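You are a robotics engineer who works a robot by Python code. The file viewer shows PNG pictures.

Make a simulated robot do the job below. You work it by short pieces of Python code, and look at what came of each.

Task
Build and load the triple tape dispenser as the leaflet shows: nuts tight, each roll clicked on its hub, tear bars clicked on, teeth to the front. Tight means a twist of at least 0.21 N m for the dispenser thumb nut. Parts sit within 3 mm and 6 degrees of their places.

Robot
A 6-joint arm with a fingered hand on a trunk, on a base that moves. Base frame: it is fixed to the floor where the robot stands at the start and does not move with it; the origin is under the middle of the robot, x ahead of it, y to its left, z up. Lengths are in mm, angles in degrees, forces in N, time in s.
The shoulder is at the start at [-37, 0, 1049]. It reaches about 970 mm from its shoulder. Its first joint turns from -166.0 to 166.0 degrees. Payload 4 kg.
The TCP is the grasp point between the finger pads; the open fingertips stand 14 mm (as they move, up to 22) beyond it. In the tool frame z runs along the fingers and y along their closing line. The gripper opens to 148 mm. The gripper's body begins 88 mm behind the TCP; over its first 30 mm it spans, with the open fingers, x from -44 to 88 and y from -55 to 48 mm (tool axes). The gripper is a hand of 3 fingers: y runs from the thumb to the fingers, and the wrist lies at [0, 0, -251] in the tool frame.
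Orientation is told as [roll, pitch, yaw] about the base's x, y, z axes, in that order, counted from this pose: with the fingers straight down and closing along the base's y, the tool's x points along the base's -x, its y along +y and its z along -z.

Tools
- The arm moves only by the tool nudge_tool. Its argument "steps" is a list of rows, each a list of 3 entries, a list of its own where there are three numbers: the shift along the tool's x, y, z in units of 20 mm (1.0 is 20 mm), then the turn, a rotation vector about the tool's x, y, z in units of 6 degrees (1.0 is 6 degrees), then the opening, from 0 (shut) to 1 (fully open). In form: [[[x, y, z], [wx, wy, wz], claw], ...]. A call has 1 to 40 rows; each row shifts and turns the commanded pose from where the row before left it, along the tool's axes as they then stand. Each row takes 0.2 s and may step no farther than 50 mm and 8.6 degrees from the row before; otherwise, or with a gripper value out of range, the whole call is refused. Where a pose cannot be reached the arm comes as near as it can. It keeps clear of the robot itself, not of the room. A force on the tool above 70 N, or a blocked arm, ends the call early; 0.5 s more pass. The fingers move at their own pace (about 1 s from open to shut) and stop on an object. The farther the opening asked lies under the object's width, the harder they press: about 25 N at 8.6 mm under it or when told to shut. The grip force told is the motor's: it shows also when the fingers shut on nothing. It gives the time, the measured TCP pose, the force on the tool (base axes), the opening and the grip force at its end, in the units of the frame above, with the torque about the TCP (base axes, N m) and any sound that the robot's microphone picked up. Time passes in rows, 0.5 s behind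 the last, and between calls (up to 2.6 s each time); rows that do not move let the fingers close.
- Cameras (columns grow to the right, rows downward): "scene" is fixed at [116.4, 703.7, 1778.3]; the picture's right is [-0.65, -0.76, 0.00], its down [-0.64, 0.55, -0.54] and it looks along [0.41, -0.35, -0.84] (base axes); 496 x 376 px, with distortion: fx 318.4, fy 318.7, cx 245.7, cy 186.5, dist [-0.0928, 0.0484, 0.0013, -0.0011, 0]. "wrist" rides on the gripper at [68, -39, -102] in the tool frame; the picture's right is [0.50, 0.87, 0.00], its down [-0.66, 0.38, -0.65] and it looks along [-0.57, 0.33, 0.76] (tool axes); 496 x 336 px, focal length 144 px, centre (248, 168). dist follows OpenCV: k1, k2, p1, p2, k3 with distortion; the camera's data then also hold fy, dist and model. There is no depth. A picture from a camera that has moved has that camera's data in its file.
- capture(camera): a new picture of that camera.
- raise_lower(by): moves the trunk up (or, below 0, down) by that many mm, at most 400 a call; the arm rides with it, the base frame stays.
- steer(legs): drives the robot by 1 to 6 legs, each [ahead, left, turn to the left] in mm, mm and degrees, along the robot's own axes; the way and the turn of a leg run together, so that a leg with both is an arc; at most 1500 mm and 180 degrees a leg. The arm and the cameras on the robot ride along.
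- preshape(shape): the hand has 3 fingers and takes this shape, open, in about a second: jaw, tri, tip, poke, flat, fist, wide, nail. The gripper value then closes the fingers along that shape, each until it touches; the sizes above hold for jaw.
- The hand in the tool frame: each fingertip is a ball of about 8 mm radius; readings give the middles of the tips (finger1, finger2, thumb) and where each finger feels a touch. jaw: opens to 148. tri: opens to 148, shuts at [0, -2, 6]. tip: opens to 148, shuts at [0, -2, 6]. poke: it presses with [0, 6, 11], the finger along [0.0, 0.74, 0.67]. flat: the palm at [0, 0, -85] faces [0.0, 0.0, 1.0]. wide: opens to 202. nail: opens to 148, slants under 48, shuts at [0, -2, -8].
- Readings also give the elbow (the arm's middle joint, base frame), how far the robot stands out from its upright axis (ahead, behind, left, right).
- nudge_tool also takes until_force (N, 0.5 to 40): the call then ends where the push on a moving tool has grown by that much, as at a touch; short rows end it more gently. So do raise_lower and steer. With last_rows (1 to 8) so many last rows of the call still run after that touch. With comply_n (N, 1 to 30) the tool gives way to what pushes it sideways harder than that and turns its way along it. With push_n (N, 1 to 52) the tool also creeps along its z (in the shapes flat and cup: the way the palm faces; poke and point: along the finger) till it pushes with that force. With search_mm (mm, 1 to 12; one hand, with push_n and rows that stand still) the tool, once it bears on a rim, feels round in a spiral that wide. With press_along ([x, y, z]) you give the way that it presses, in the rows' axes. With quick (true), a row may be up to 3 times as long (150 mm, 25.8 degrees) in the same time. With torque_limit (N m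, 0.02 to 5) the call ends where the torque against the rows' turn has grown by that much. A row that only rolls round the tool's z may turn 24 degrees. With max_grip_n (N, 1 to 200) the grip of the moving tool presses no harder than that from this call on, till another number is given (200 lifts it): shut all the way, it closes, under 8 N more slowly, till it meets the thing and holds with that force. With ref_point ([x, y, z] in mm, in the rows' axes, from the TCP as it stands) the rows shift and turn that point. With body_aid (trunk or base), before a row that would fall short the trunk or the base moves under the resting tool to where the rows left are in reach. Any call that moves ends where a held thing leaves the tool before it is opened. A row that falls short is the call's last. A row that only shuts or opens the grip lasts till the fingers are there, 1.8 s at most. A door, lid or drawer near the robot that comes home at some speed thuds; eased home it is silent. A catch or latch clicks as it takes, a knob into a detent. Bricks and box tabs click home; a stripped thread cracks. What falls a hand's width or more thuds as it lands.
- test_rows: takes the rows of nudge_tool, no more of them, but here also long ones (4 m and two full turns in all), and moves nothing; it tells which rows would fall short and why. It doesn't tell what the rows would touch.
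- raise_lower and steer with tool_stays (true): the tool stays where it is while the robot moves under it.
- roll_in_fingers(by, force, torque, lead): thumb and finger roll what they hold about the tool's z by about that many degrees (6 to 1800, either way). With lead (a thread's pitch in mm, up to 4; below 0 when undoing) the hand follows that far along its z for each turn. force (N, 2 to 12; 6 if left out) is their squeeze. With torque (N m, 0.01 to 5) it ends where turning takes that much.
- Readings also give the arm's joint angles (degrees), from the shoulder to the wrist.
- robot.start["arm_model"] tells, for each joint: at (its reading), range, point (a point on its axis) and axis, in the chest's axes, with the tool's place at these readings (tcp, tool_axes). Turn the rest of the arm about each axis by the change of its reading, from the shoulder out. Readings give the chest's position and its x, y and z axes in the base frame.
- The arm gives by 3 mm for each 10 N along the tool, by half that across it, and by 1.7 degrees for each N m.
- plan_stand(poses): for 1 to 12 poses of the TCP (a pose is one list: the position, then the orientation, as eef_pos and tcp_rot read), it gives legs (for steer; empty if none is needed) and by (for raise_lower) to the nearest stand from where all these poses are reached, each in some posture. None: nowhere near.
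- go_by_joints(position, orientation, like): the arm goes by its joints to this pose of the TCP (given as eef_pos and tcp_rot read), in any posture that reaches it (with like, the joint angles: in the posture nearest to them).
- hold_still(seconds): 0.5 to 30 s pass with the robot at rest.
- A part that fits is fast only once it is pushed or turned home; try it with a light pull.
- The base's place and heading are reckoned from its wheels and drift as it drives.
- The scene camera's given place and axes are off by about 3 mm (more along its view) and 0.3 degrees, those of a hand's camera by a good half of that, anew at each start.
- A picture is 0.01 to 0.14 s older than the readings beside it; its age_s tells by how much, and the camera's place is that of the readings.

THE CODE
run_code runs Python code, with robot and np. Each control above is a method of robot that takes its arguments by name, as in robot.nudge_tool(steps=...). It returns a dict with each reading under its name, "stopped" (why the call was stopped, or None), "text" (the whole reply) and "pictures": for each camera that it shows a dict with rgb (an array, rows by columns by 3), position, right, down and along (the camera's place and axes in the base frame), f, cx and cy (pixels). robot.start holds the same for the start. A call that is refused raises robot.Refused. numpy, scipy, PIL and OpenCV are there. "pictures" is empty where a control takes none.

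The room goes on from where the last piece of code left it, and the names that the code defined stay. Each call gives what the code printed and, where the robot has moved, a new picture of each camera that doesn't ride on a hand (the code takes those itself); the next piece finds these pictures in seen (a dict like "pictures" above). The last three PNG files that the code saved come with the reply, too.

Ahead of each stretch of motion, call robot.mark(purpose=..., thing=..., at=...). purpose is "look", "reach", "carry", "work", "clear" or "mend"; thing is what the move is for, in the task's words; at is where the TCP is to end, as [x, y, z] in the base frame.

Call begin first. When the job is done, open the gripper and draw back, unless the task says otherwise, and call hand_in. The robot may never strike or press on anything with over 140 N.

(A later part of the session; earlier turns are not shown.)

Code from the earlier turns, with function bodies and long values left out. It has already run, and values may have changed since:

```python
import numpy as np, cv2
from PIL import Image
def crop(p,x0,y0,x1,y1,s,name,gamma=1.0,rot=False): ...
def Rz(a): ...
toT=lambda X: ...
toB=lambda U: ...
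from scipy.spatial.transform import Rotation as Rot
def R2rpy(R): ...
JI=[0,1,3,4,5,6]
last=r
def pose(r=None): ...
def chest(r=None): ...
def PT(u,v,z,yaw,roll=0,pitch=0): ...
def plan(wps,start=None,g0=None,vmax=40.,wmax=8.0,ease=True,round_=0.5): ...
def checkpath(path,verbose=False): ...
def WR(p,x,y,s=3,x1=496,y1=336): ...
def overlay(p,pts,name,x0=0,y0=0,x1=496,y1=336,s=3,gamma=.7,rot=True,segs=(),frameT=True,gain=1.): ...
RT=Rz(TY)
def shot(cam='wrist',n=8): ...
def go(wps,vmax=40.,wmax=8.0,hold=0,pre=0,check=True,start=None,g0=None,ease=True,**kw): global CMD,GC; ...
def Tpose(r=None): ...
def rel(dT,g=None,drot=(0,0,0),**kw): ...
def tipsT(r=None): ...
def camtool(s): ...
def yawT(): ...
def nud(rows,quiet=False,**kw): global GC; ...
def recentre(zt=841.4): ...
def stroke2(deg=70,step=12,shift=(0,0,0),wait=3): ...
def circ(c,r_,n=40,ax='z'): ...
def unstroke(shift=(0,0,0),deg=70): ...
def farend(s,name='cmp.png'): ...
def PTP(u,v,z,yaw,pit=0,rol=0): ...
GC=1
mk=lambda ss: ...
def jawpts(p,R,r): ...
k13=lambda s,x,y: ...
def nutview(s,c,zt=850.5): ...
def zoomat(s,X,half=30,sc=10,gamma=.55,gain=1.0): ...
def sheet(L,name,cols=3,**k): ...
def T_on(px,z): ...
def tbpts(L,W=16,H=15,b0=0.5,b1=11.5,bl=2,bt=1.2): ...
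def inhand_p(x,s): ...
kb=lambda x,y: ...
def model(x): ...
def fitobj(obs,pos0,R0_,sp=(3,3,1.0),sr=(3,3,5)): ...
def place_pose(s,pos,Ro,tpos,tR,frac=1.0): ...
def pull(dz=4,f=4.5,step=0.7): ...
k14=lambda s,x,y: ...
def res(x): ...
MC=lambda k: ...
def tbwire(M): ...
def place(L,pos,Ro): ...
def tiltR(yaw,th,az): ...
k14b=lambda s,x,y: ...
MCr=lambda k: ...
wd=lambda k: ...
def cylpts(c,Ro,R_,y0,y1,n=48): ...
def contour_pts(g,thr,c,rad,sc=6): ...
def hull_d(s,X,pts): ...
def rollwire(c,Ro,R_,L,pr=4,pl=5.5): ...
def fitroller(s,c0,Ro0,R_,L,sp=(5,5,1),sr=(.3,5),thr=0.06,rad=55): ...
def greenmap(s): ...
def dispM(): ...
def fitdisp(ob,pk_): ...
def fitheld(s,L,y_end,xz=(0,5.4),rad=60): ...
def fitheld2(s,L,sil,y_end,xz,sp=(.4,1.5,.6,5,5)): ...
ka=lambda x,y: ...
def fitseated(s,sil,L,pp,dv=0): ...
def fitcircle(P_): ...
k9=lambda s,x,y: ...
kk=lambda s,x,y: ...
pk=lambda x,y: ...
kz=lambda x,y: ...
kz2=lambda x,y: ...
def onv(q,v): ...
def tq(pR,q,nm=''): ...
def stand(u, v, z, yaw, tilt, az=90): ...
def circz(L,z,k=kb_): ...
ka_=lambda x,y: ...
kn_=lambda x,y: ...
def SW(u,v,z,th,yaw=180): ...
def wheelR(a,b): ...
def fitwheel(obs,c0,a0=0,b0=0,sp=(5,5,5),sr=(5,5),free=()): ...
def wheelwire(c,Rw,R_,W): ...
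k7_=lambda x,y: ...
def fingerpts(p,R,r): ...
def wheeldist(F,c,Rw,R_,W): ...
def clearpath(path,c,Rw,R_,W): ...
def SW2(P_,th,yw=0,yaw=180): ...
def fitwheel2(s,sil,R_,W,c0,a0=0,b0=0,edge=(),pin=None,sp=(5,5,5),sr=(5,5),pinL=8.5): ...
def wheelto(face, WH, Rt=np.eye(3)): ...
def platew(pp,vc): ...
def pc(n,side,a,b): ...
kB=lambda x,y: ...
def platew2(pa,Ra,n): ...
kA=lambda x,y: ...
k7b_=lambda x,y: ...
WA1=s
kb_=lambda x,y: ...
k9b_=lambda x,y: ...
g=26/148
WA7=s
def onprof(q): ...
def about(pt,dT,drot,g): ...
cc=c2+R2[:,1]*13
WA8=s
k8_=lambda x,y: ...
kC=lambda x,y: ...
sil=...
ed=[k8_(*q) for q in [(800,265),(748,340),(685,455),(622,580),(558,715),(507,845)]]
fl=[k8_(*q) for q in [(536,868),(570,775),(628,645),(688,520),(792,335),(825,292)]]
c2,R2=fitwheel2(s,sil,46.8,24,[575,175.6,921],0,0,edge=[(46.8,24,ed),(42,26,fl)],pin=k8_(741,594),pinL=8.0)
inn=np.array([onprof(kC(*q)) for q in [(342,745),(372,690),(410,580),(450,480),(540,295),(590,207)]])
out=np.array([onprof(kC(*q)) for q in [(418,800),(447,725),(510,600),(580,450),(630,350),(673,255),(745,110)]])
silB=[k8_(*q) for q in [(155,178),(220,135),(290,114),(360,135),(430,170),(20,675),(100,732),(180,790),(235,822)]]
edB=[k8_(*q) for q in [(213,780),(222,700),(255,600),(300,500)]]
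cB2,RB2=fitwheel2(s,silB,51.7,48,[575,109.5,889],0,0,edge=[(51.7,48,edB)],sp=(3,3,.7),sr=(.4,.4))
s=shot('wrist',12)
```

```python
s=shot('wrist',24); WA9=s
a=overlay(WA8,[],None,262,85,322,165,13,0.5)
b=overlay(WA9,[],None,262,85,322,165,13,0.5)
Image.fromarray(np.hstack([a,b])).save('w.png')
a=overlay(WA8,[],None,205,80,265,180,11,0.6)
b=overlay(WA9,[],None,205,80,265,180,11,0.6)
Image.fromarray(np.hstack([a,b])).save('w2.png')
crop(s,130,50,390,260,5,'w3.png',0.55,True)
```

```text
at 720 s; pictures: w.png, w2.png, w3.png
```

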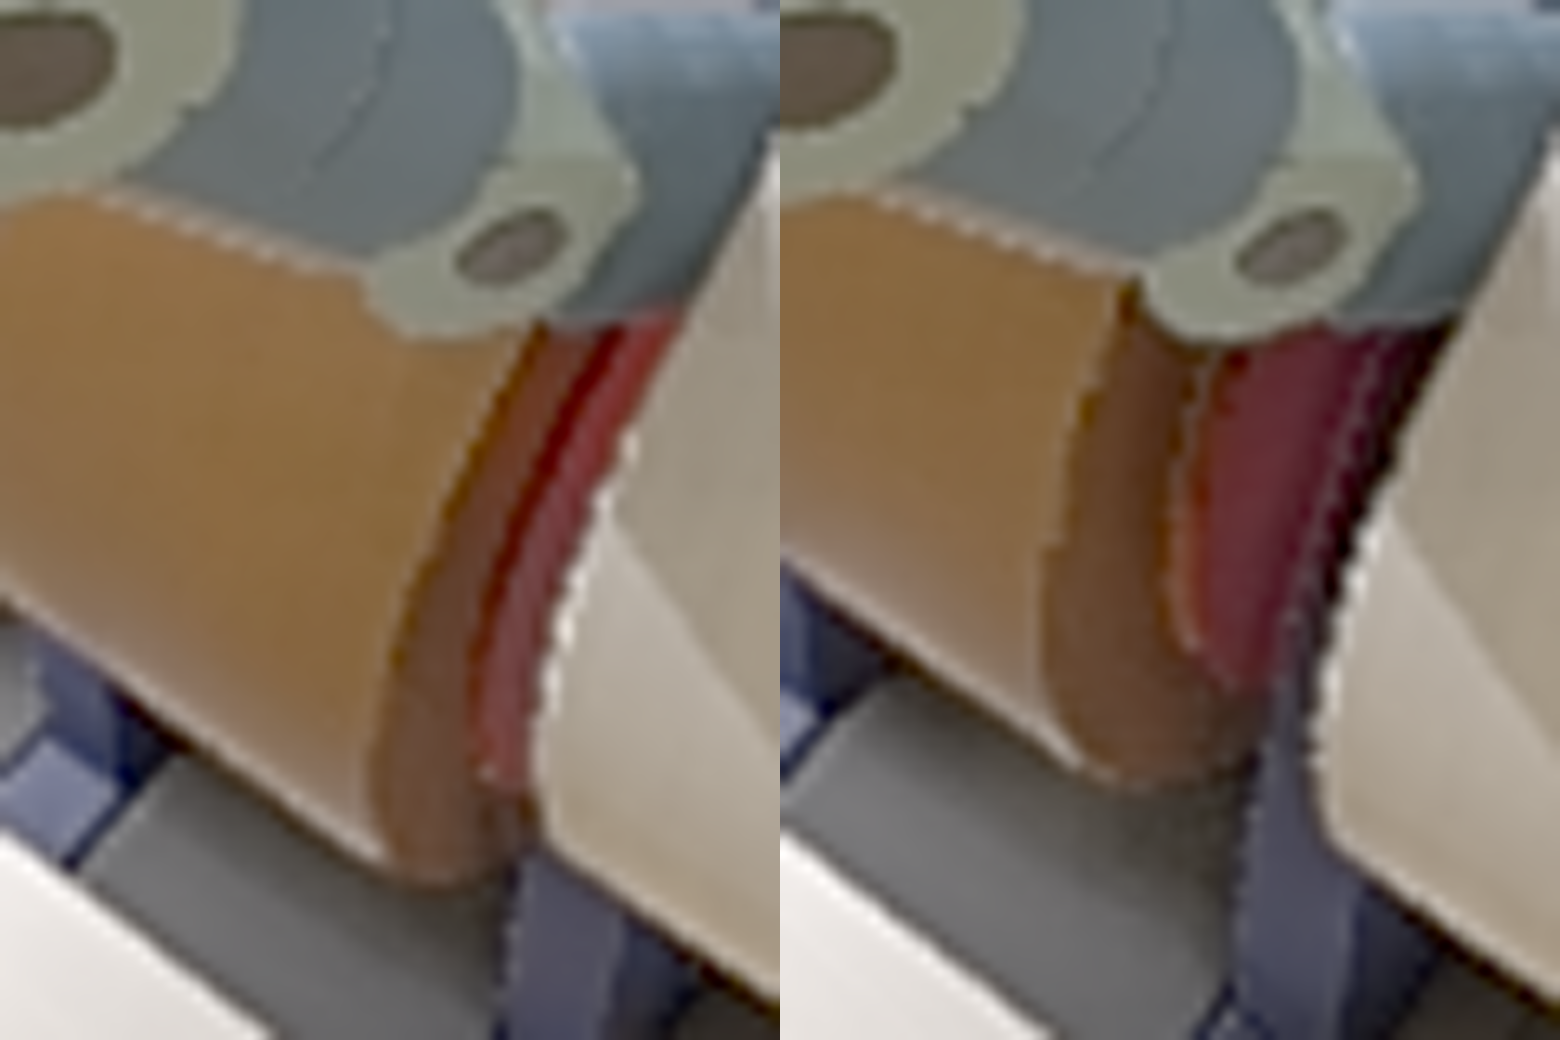

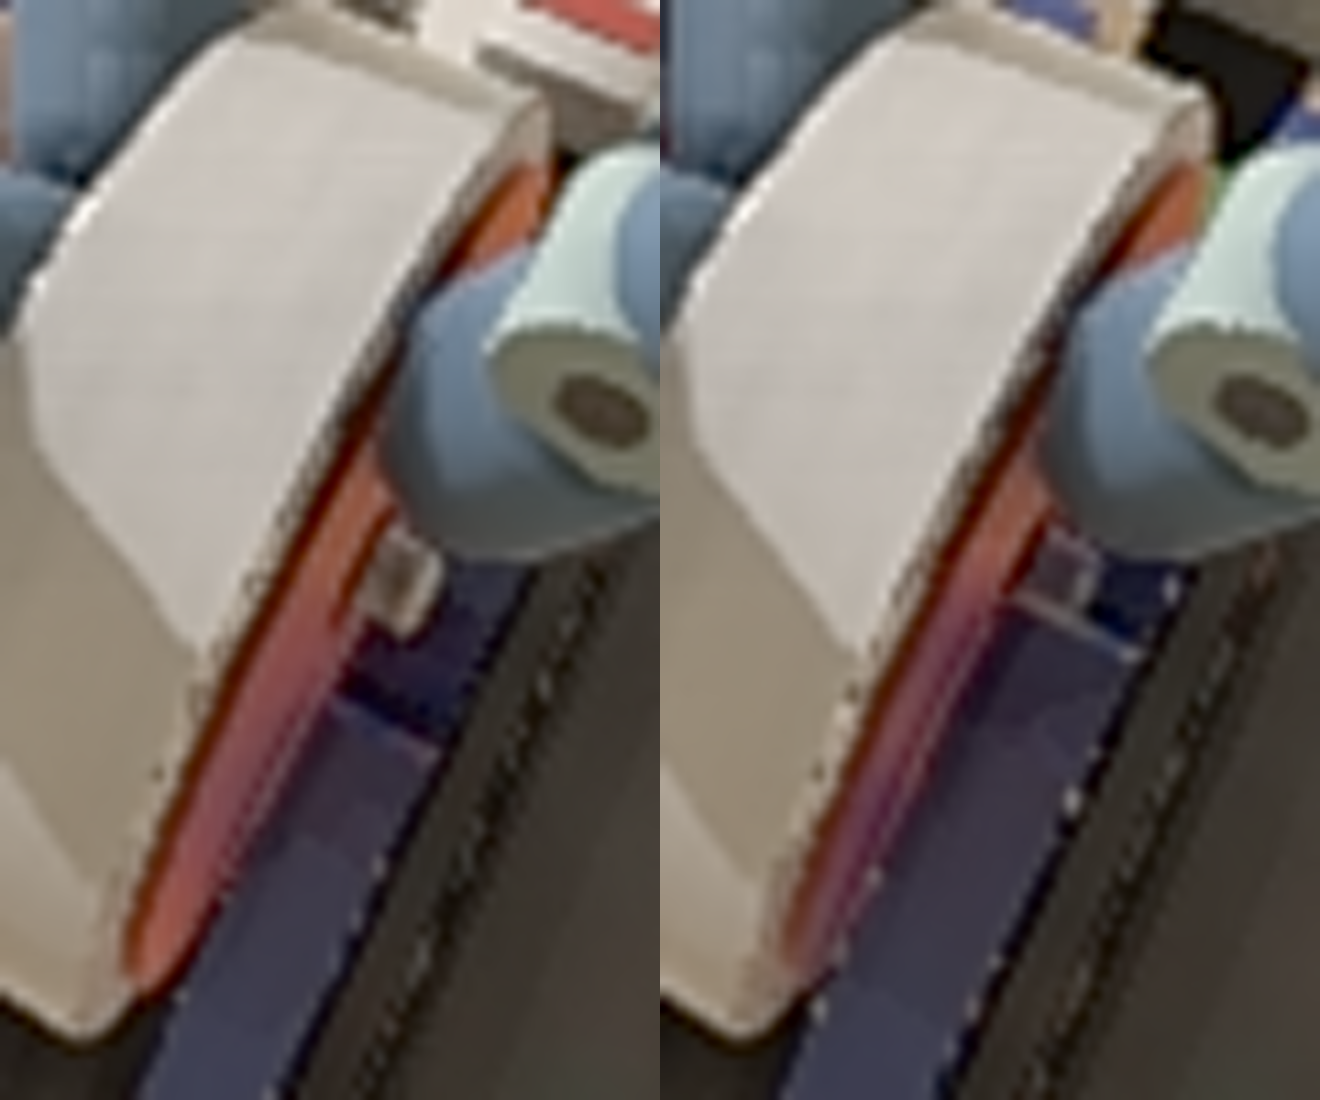

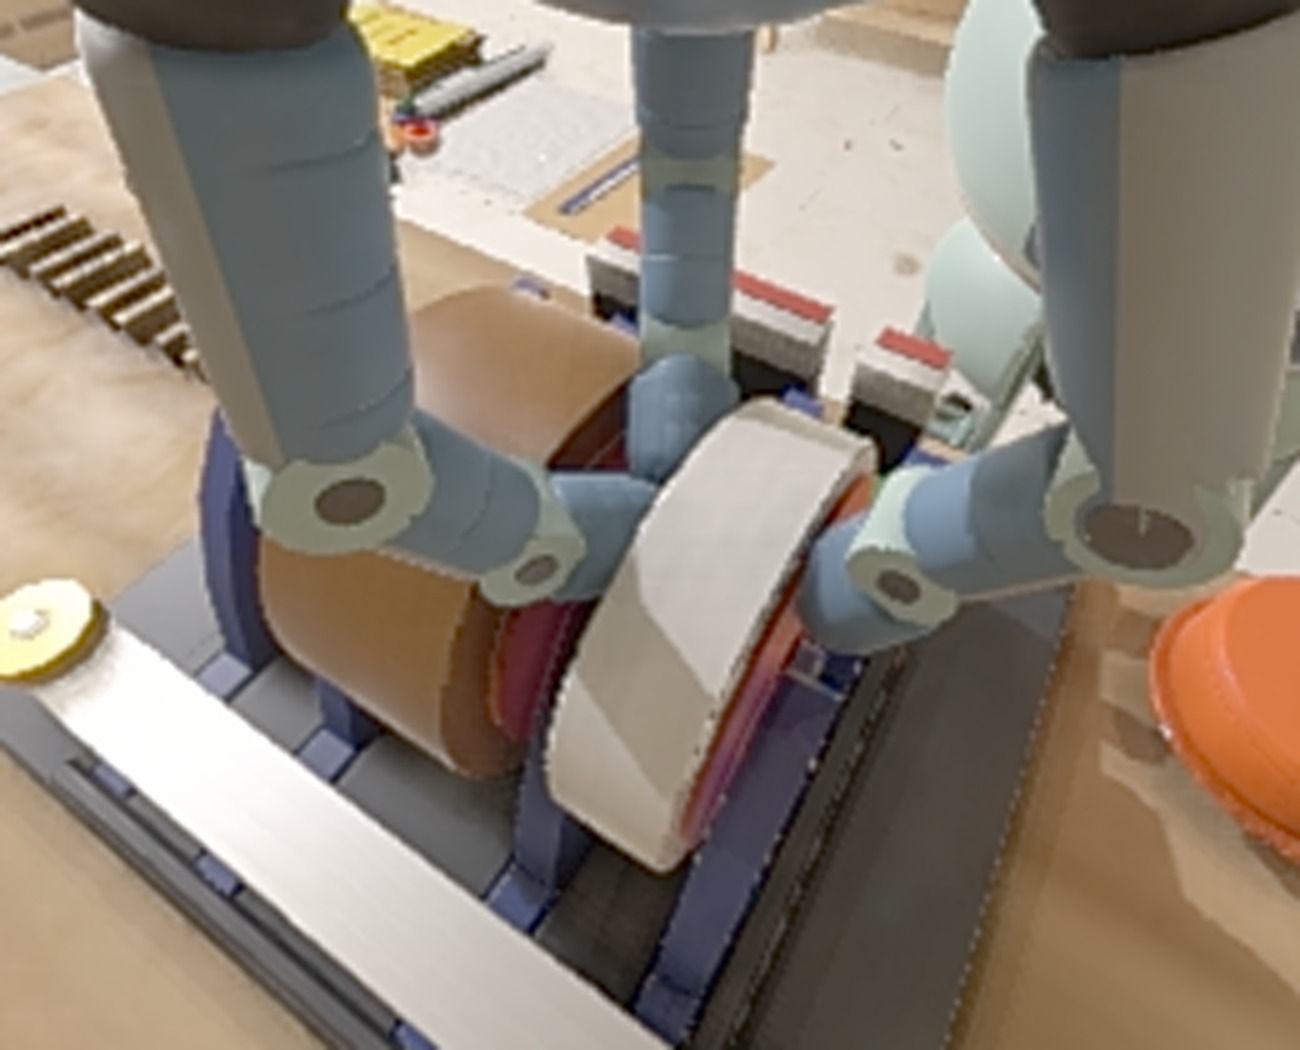

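```python
robot.mark(purpose="clear",thing="white roll on its hub",at=toB([575.3,182,934]).tolist())
p,R=pose(); d_=(R.T@toB([0,2.5,0.8])/20)
r=nud([[[0,0,0],[0,0,0],33/148],[(d_*0.5).tolist(),[0,0,0],39/148],[(d_*0.5).tolist(),[0,0,0],45/148]]+[[[0,0,0],[0,0,0],45/148]]*3)
s=shot('wrist',16); WA10=s; print(camtool(s)[0]); crop(s,180,50,320,200,8,'w.png',0.6,True)
```

```text
t 721.9 T: [576.3 181.9 933.3] rpyT [  -2.5    0.  -179.8] F [ 0.3 -0.8  0.4] M [-0.01, 0.0, 0.01] w 42.3 ff 0.1 q [13.1, 22.6, 0.0, 124.8, 7.6, 28.5, 67.5]
    mean force: [0.13, -0.03, 0.22]
    fingertips: [[14.8, 12.3, 2.0], [-14.1, 13.4, 2.0], [0.4, -28.9, 5.8]]
    touch: [[15.2, 5.0, 2.2], -, -]
    joints allow a turn about the tool's z of: [100.0, -240.0]
    stops so far: 1
[575.8 181.1 933. ]
at 722 s; pictures: scene, w.png
```

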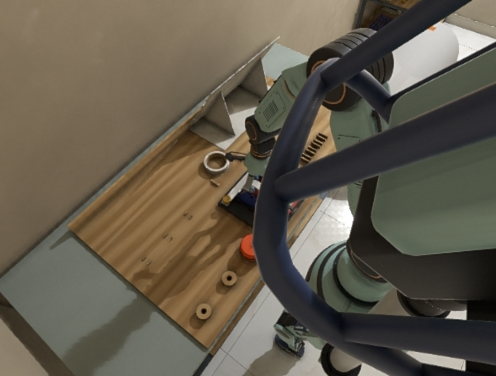

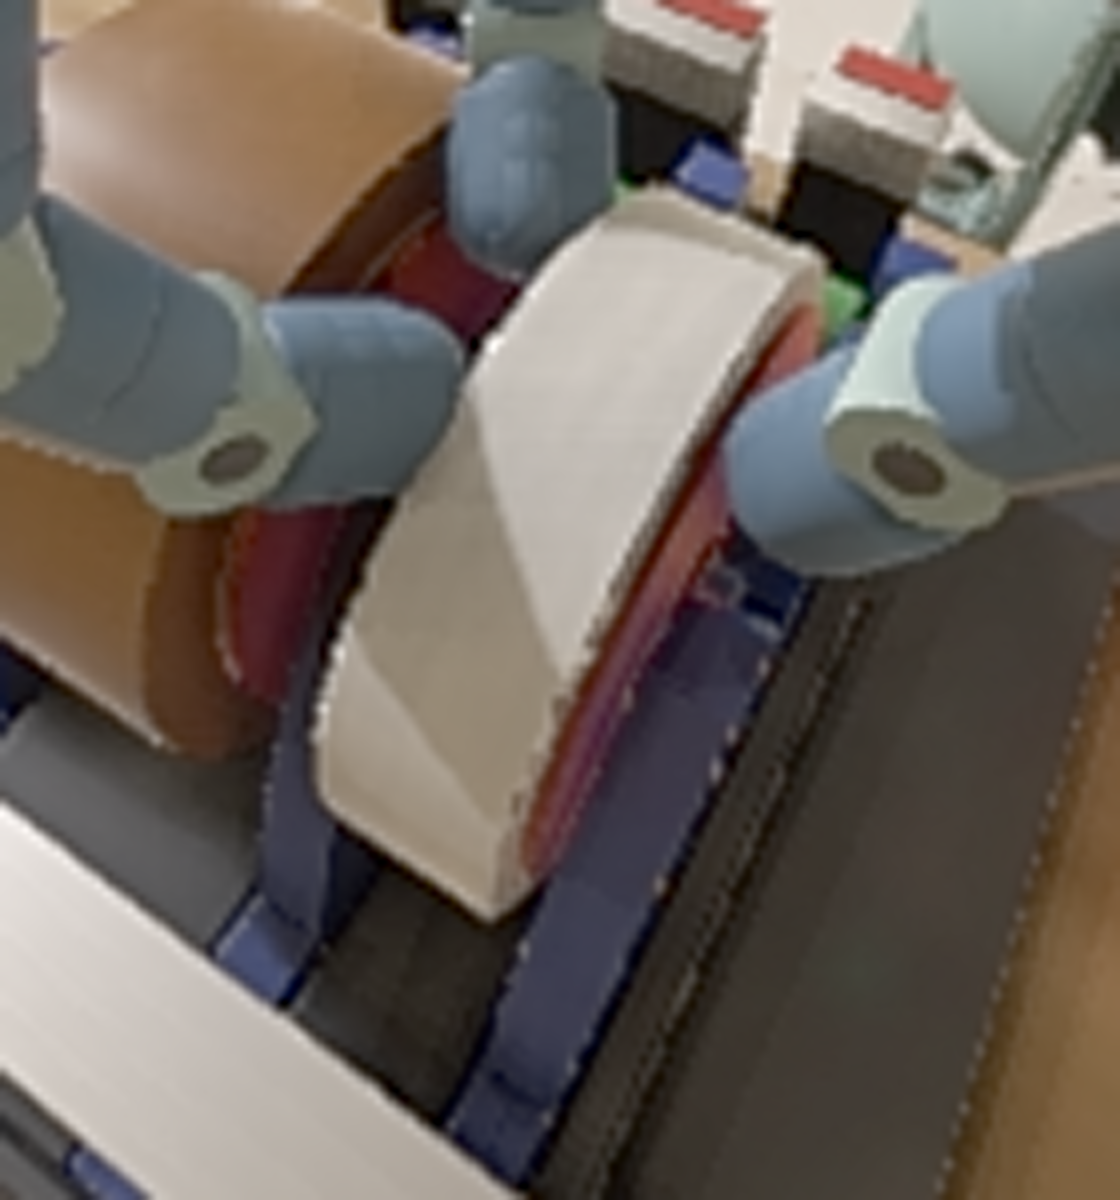

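```python
robot.mark(purpose="mend",thing="brown roll on its hub",at=toB([575.3,113,926]).tolist())
g=45/148
r=go([rel([0,-0.6,8],g),rel([0,-0.8,24],g)],vmax=6,until_force=3)
r=go([SW(575.3,168,968,5)+(56/148,),SW(575.3,137,972,10)+(76/148,)],vmax=16,hold=1)
s=shot('wrist',24); M1=s; print(camtool(s)[0],toT(np.array(s['position']))); crop(s,150,50,320,200,7,'w.png',0.6,True)
```

```text
rows 6 ik err 0.0 qmin [ 13.1  19.5 124.4   6.8  28.8  67.6] qmax [ 13.2  22.3 124.8   7.4  32.   68.3]
t 723.4 T: [575.5 181.2 956.3] rpyT [  -2.5    0.1 -179.8] F [-0.5 -0.1 -0.5] M [0.04, -0.02, 0.0] w 45.8 ff 0.0 q [13.2, 19.3, 0.0, 124.4, 6.8, 32.0, 68.3]
    fingertips: [[25.8, 15.8, 4.9], [-25.1, 15.6, 6.4], [0.4, -30.1, 5.5]]
    joints allow a turn about the tool's z of: [100.0, -240.0]
    stops so far: 1
rows 5 ik err 0.0 qmin [ 14.5  18.9 119.1   8.4  33.2  50.6] qmax [ 23.4  21.  124.   17.   40.9  65.7]
t 724.8 T: [575.3 136.8 973.8] rpyT [-10.    0.1 180. ] F [ 0.6 -0.5  0.2] M [0.01, 0.02, -0.02] w 75.2 ff 0.0 q [23.3, 20.8, 0.0, 119.0, 17.0, 41.0, 50.8]
    fingertips: [[39.0, 21.7, 5.1], [-39.7, 22.6, 6.2], [-0.3, -46.0, 6.1]]
    joints allow a turn about the tool's z of: [120.0, -220.0]
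    stops so far: 1
[575.6 137.1 974.2] [ 641.8  159.1 1081.5]
at 725 s; pictures: scene, w.png
```

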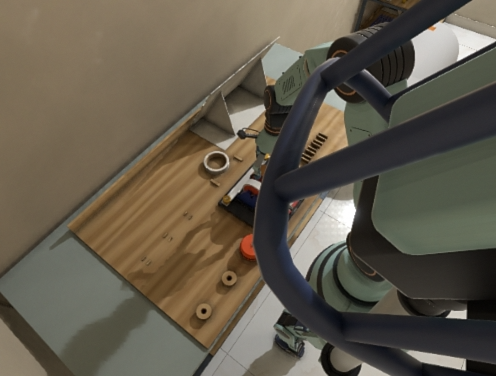

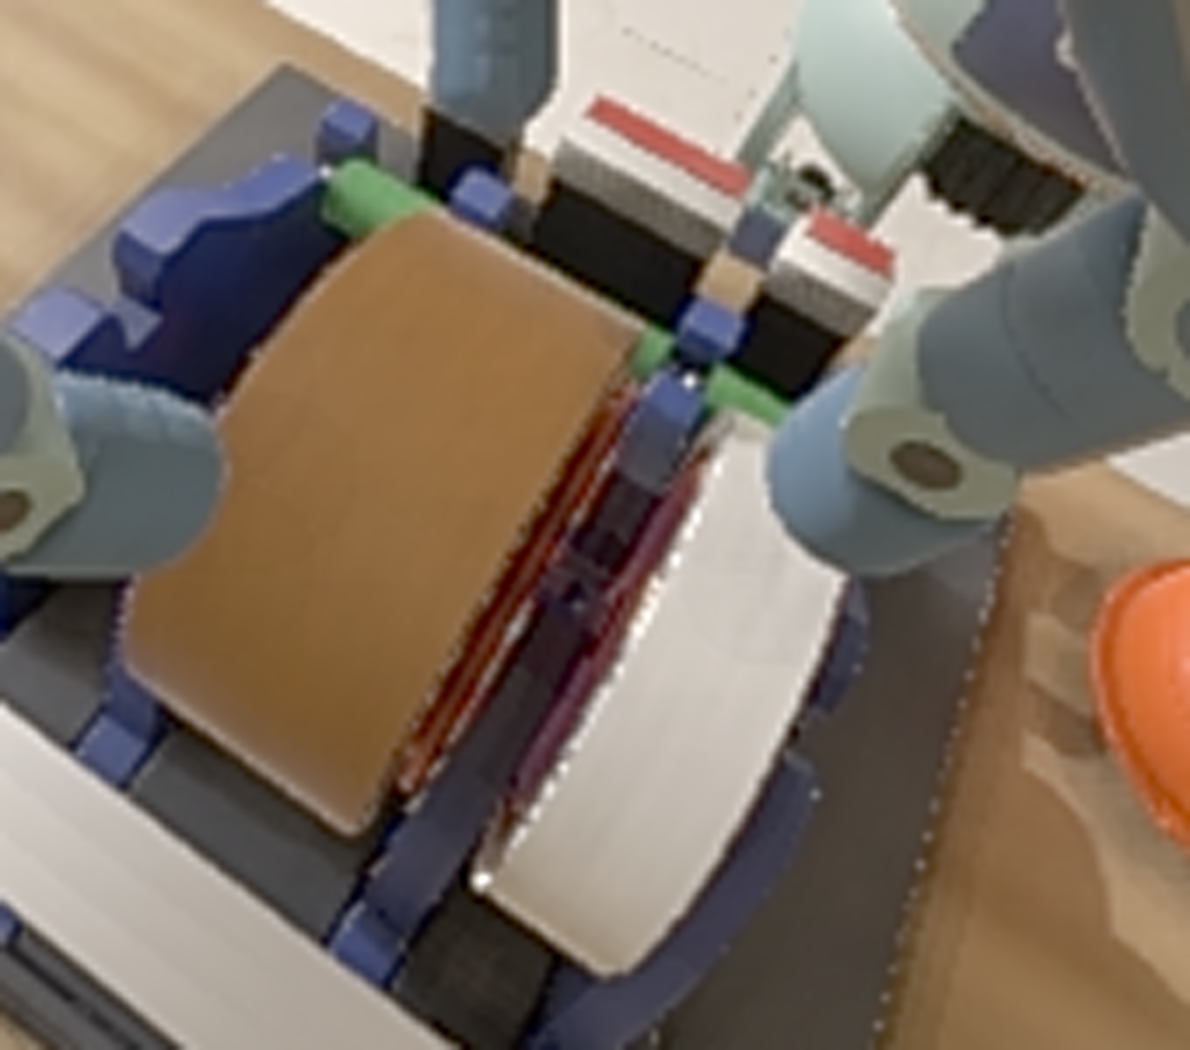

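```python
crop(s,222,75,277,155,16,'w.png',0.6,True)
kq=lambda x,y:WR(s,x,y,7,320,200)
silB=[kq(*q) for q in [(425,212),(500,250),(570,288),(635,326),(350,833),(270,780),(190,722),(130,675),(122,630),(250,365),(300,297),(370,235)]]
edB=[kq(*q) for q in [(620,360),(570,445),(510,545),(450,650),(390,765)]]
cB3,RB3=fitwheel2(s,silB,51.7,48,[575,109.5,889],0,0,edge=[(51.7,48,edB)],sp=(3,3,.7),sr=(.6,.6))
silW=[kq(*q) for q in [(730,415),(705,460),(660,560),(600,660),(540,770),(482,872),(520,915),(570,955),(612,977),(660,935),(740,825),(800,705),(840,595)]]
cW3,RW3=fitwheel2(s,silW,46.8,24,[575,176,889],0,0,sp=(3,3,3),sr=(.6,.6))
print([onprof(kq(*q)).round(1) for q in [(330,945),(385,980),(358,900),(405,935),(395,825),(450,870)]])
```

```text
face [575.  107.5 888.1] yaw 0.5 slope 0.9 sd [0.2 0.4 0.3 0.3 0.4] rms 0.25 | in tool [-0.6 44.1 79.6] [-0.6  9. ]
face [574.  178.5 889.6] yaw -1.4 slope 3.3 sd [0.3 0.3 1.8 0.2 0.3] rms 0.67 | in tool [ -1.8 -26.1  90.4] [1.3 6.7]
[array([639.3, 161.4, 834. ]), array([638.3, 173.8, 833.9]), array([630.4, 161.8, 833.9]), array([630.4, 173.2, 833.9]), array([619.2, 160.6, 866.7]), array([619.7, 173. , 865.4])]
at 725 s; pictures: w.png
```

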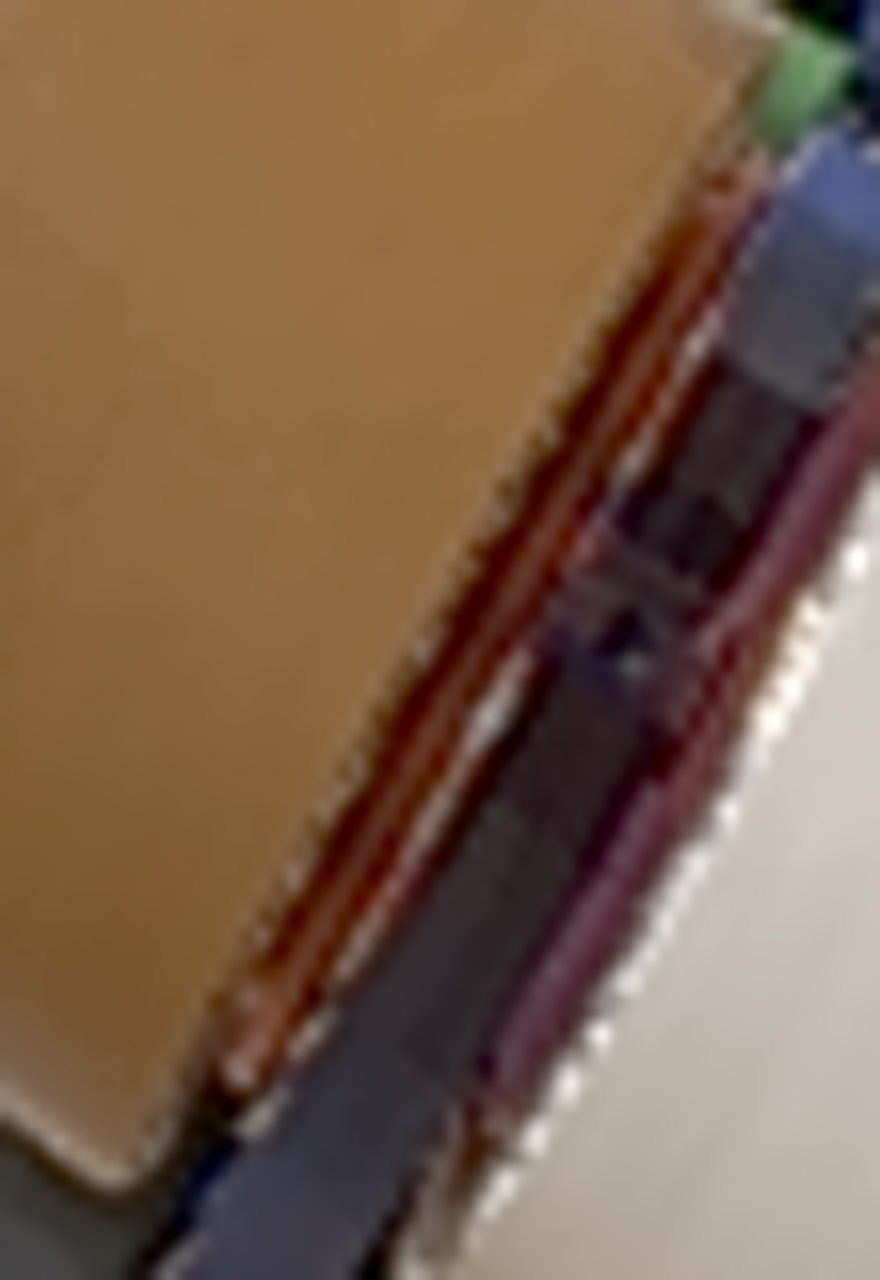

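```python
PP=np.array([[-87,0],[-87,50],[-66,50],[-45,58],[-19,84],[19,84],[34,67],[45,40],[55,8],[94.5,8],[94.5,0]],np.float32)
def platedist(F,dv=0.6):
    d2=np.array([-cv2.pointPolygonTest(PP,(float(a-575),float(b-826)),True) for a,b in F[:,[0,2]]]); out=[]
    for v_ in (59.5,101.2,166.6,208.7):
        b=np.abs(F[:,1]-v_-dv)-6; out.append((np.where((d2>0)|(b>0),np.hypot(np.maximum(d2,0),np.maximum(b,0)),np.maximum(d2,b))-F[:,3]).min())
    return np.round(out,1)
def clear2(path,wheels):
    for p,R,g_ in path:
        F=fingerpts(toT(p),RT.T@R,g_*74+8); print(toT(p).round(0),round(g_*148),[round(float(wheeldist(F,np.array(c),np.eye(3),R_,W)),1) for c,R_,W in wheels],platedist(F))
g=80/148
wps=[SW(575.2,108,962,32)+(g,),SW(575.2,99,938,45)+(g,),SW(575.2,103,928,45)+(g,)]
path=plan(wps,g0=GC,vmax=14,wmax=6.5); checkpath(path); WHS=[([575.2,107.5,889],51.7,50),([575.2,176,889],46.8,24)]
clear2(path+[SW(575.2,112,928,45)+(g,),SW(575.2,116,928,45)+(g,)],WHS)
```

```text
rows 8 ik err 0.0 qmin [25.7 22.1 99.  20.2 43.8 22.5] qmax [ 39.9  44.6 117.5  36.5  72.   46.1]
[575. 132. 973.] 77 [22.3, 32.9] [62.2 46.9 58.8 63.2]
[575. 123. 971.] 78 [19.3, 36.1] [54.7 43.2 61.4 69.1]
[575. 116. 968.] 79 [16.8, 39.2] [47.3 38.4 62.7 74.1]
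[575. 110. 963.] 80 [15.0, 42.1] [40.2 33.2 63.3 78.2]
[575. 104. 957.] 80 [13.2, 43.5] [32.4 26.8 61.9 80.5]
[575. 100. 945.] 80 [12.2, 42.0] [23.2 18.3 56.4 79.5]
[575. 100. 933.] 80 [10.6, 36.9] [17.2  9.6 48.1 74.3]
[575. 103. 928.] 80 [7.5, 31.6] [16.   5.1 42.2 68.8]
[575. 112. 928.] 80 [-1.3, 24.4] [21.   4.  39.5 61.9]
[575. 116. 928.] 80 [-5.3, 21.4] [23.3  4.  38.7 59. ]
at 725 s; pictures: none, as the robot has not moved
```

```python
wps=[SW(575.2,108,962,32)+(g,),SW(575.2,99,939,45)+(g,),SW(575.2,103,929,45)+(g,)]
r=go(wps,vmax=14,wmax=6.5,hold=1)
s=shot('wrist',24); M2=s; print(camtool(s)[0],toT(np.array(s['position'])),tipsT()); overlay(s,[],'w.png',150,50,340,220,6,0.6,segs=wheelwire(np.array([575.2,107.5,889]),np.eye(3),51.7,48)[:3])
```

```text
rows 8 ik err 0.0 qmin [25.7 22.1 99.  20.2 43.8 22.5] qmax [ 39.9  44.5 117.5  36.5  72.1  46.1]
t 726.6 T: [574.2 103.4 928.8] rpyT [-45.2  -0.1 179.8] F [ 0.2 -0.4 -0.7] M [-0.02, -0.05, 0.01] w 79.0 ff 0.0 q [39.7, 44.6, 0.0, 99.4, 36.7, 71.4, 22.5]
    fingertips: [[41.5, 23.6, 4.1], [-41.3, 23.7, 6.1], [-0.4, -48.2, 5.7]]
    joints allow a turn about the tool's z of: [150.0, -190.0]
    stops so far: 1
[574.4 102.6 928.4] [ 640.8   58.6 1028.7] [[615.6  89.5 909.1]
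 [532.8  91.1 907.8]
 [574.  141.4 959. ]]
at 727 s; pictures: scene, w.png
```

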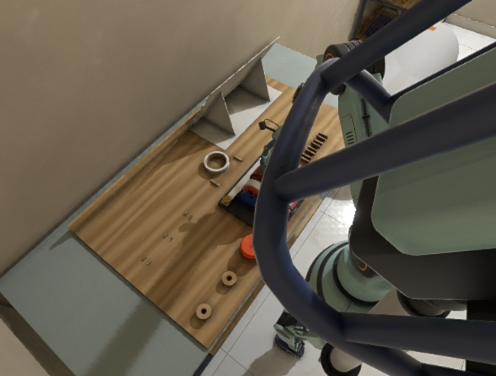

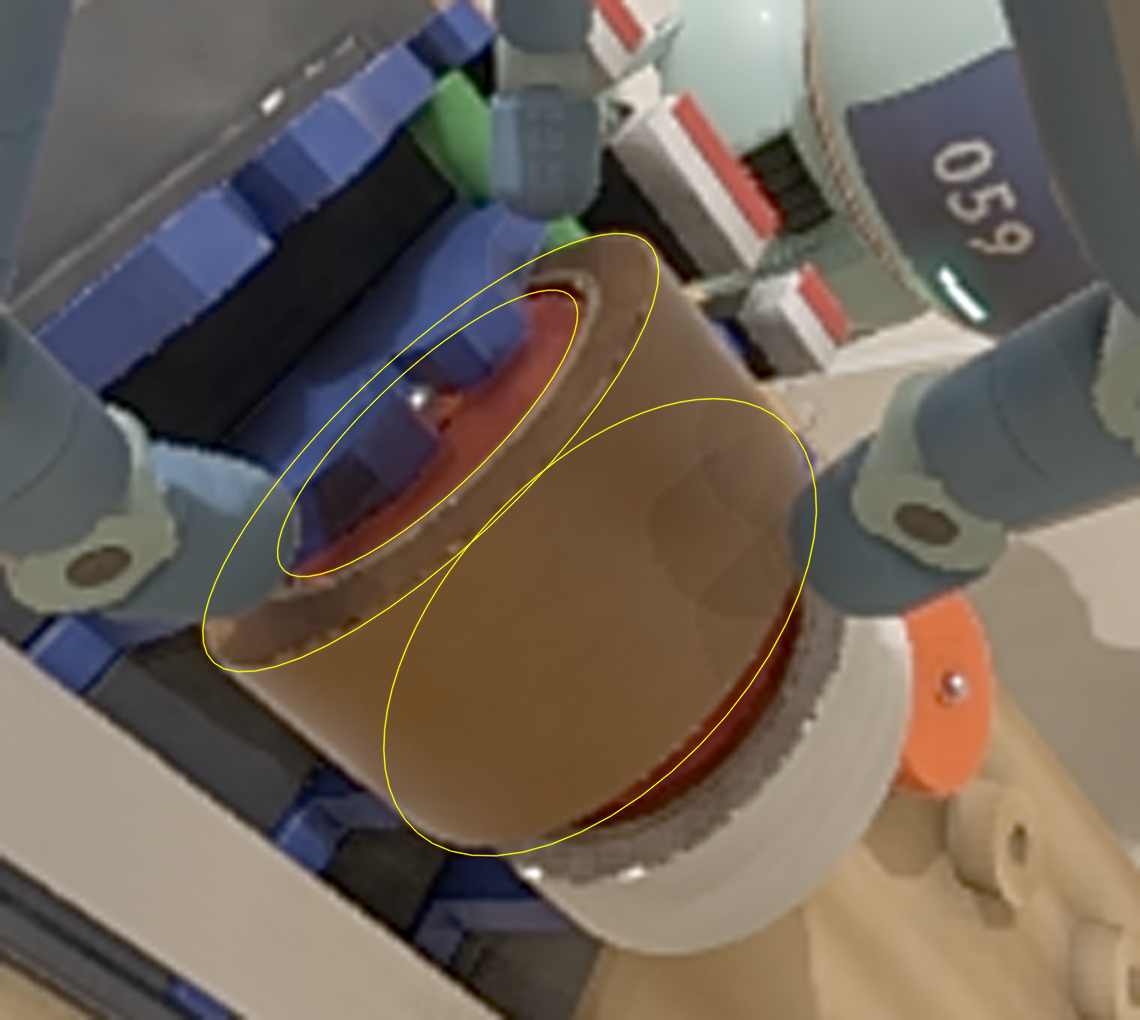

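```python
r=go([rel([0.8,6,0],g),rel([0.8,18,0],g)],vmax=2.5,until_force=8)
s=shot('wrist',24); M3=s; print(camtool(s)[0],tipsT()); overlay(s,[],'w.png',150,50,340,220,6,0.6,segs=wheelwire(np.array([575.2,107.5,889]),np.eye(3),51.7,48)[:3])
```

```text
rows 9 ik err 0.0 qmin [38.3 43.4 99.6 36.7 69.8 22.3] qmax [ 39.7  44.5 102.   37.9  71.3  22.5]
t 728.9 T: [575.7 114.8 929.2] rpyT [-44.6  -0.  179.8] F [-0.3 -2.8 -0.7] M [-0.09, 0.03, 0.02] w 80.0 ff 0.1 q [38.5, 43.5, 0.0, 101.3, 37.5, 69.8, 22.7]
    fingertips: [[42.0, 25.1, 6.2], [-41.7, 24.9, 6.1], [-0.4, -48.2, 5.7]]
    touch: [[44.3, 20.9, 14.5], [-44.8, 20.1, 15.2], -]
    joints allow a turn about the tool's z of: [150.0, -190.0]
    heard: snap
    stops so far: 1
    stopped in row 9: the force on the tool changed by as much as was asked; the commanded pose now lies on the row's line, as far along as the tool got
[575.8 114.5 928.8] [[617.7 101.1 907.2]
 [534.  101.5 907.4]
 [575.4 153.1 959. ]]
at 729 s; pictures: scene, w.png
```

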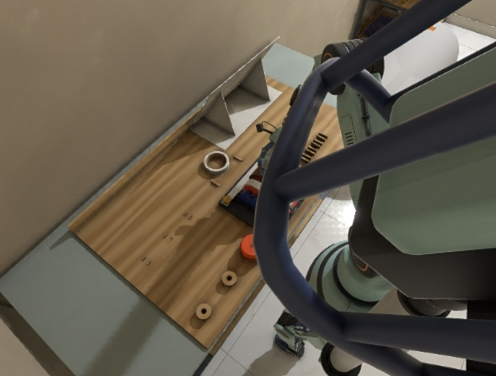

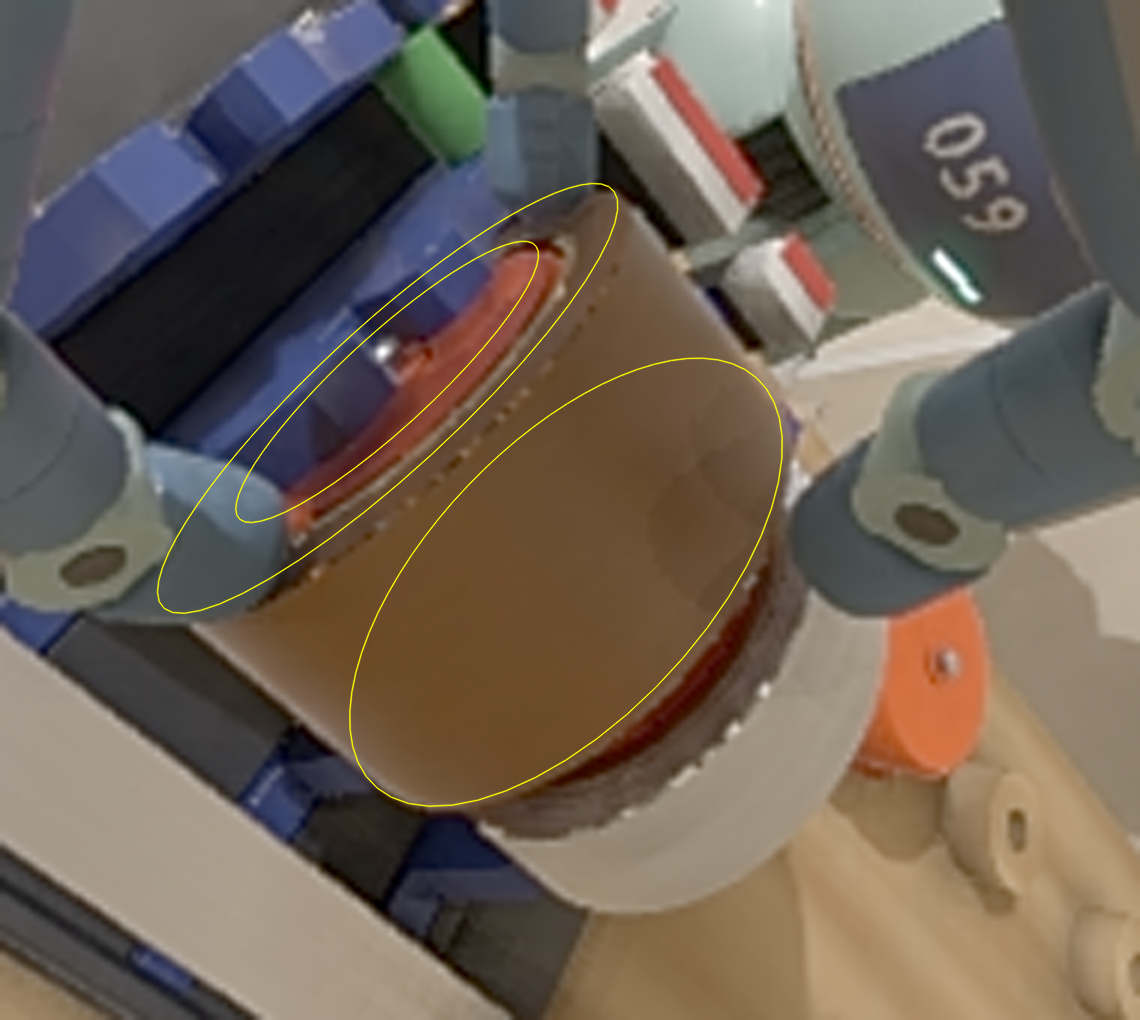

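```python
cp,cR=chest(); q0=np.array(last['joint angles'])[JI]
print(toT(cp),R2rpy(RT.T@cR@np.diag([-1,1,-1])), (RT.T@cR).round(3), last.get('trunk travel left (down, up)'), last.get('stands out'), last.get('robot x, y, heading'))
st0=robot.start; print(st0['chest position'],np.round(st0['chest axes'],3),st0.get('trunk travel left (down, up)'),st0.get('stands out'))
q=tq(PT(797,139,827,-60),q0,'white B')
q=tq(PT(484,335,895,-60),q,'hub above')
q=tq(PT(484,335,848,-60),q,'hub')
```

```text
[ 160.4  279.1 1161.4] [ 0.   5.1 -2.6] [[ 1.   0.   0.1]
 [-0.   1.  -0. ]
 [-0.1  0.   1. ]] [-305.0, 12.0] [478.0, 260.0, 355.0, 385.0] [134.1, 315.4, 10.5]
[-67.3, -0.5, 1053.9] [[ 1.   0.  -0.2]
 [ 0.   1.   0. ]
 [ 0.2  0.   1. ]] [-200.0, 117.0] [392.0, 309.0, 355.0, 260.0]
white B [ 10.  58.  72.   1.  45. -44.] 0.0
hub above [-14.  21. 143.  -7.  11. -12.] 0.0
hub [-13.  30. 142. -28.   3.   8.] 0.0
at 729 s; pictures: none, as the robot has not moved
```

```python
bx,by,bh=last['robot x, y, heading']
cpL=np.array([bx,by,0])+Rz(bh)@np.array(st0['chest position']); cRL=Rz(bh)@np.array(st0['chest axes']).T
cp,cR=cpL,cRL
q=tq(PT(797,139,827,-60),q0,'white B')
q=tq(PT(640,260,930,-60),q,'mid')
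q=tq(PT(484,335,895,-60),q,'hub above')
q=tq(PT(484,335,848,-60),q,'hub')
for w in [(486,337,880,1),(505,360,905,10),(535,410,918,25),(570,470,922,42),(600,520,915,58),(628,565,900,74),(640,580,854,84)]:
    q=tq(SW(*w,yaw=-60),q,str(w))
q=tq(SW(640,573,900,45,yaw=-40),q,'45')
q=tq(PT(640,590,895,0),q,'regrip')
q=tq(PT(600,300,1025,0),q,'carry')
q=tq(PT(575,92,1005,0),q,'hover')
q=tq(PT(575,92,936,0),q,'place')
cp,cR=chest()
```

```text
white B [ 10.  46.  65.   2.  59. -44.] 0.0
mid [ -0.  14. 106.  -0.  50. -32.] 0.0
hub above [-14.  -0. 136.  -4.  34. -16.] 0.0
hub [-13.   7. 138.  -6.  25. -14.] 0.0
(486, 337, 880, 1) [-13.   2. 137.  -3.  31. -18.] 0.0
(505, 360, 905, 10) [-10.   1. 133.  14.  36. -35.] 0.0
(535, 410, 918, 25) [ -7.   5. 128.  38.  41. -55.] 0.0
(570, 470, 922, 42) [ -6.  13. 123.  60.  49. -74.] 0.0
(600, 520, 915, 58) [ -7.  24. 118.  76.  59. -87.] 0.0
(628, 565, 900, 74) [ -8.  37. 111.  88.  72. -97.] 0.0
(640, 580, 854, 84) [  -9.   50.  103.   93.   81. -104.] 0.0
45 [-17.  26. 107.  64.  46. -87.] 0.0
regrip [-37.  31.  86.  -8.  55. -51.] 0.0
carry [ -6.   2. 107.  -1.  62. -86.] 0.0
hover [  24.    6.  106.    5.   59. -119.] 0.0
place [  23.   11.  111.    5.   49. -119.] 0.0
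at 729 s; pictures: none, as the robot has not moved
```

```python
crop(WA1,130,150,370,300,5,'w.png',0.7,True); crop(WA7,0,100,260,300,5,'w2.png',0.7,True)
sc=shot('scene',8); crop(sc,240,150,496,376,5,'sc.png',0.6)
```

```text
at 729 s; pictures: w.png, w2.png, sc.png
```

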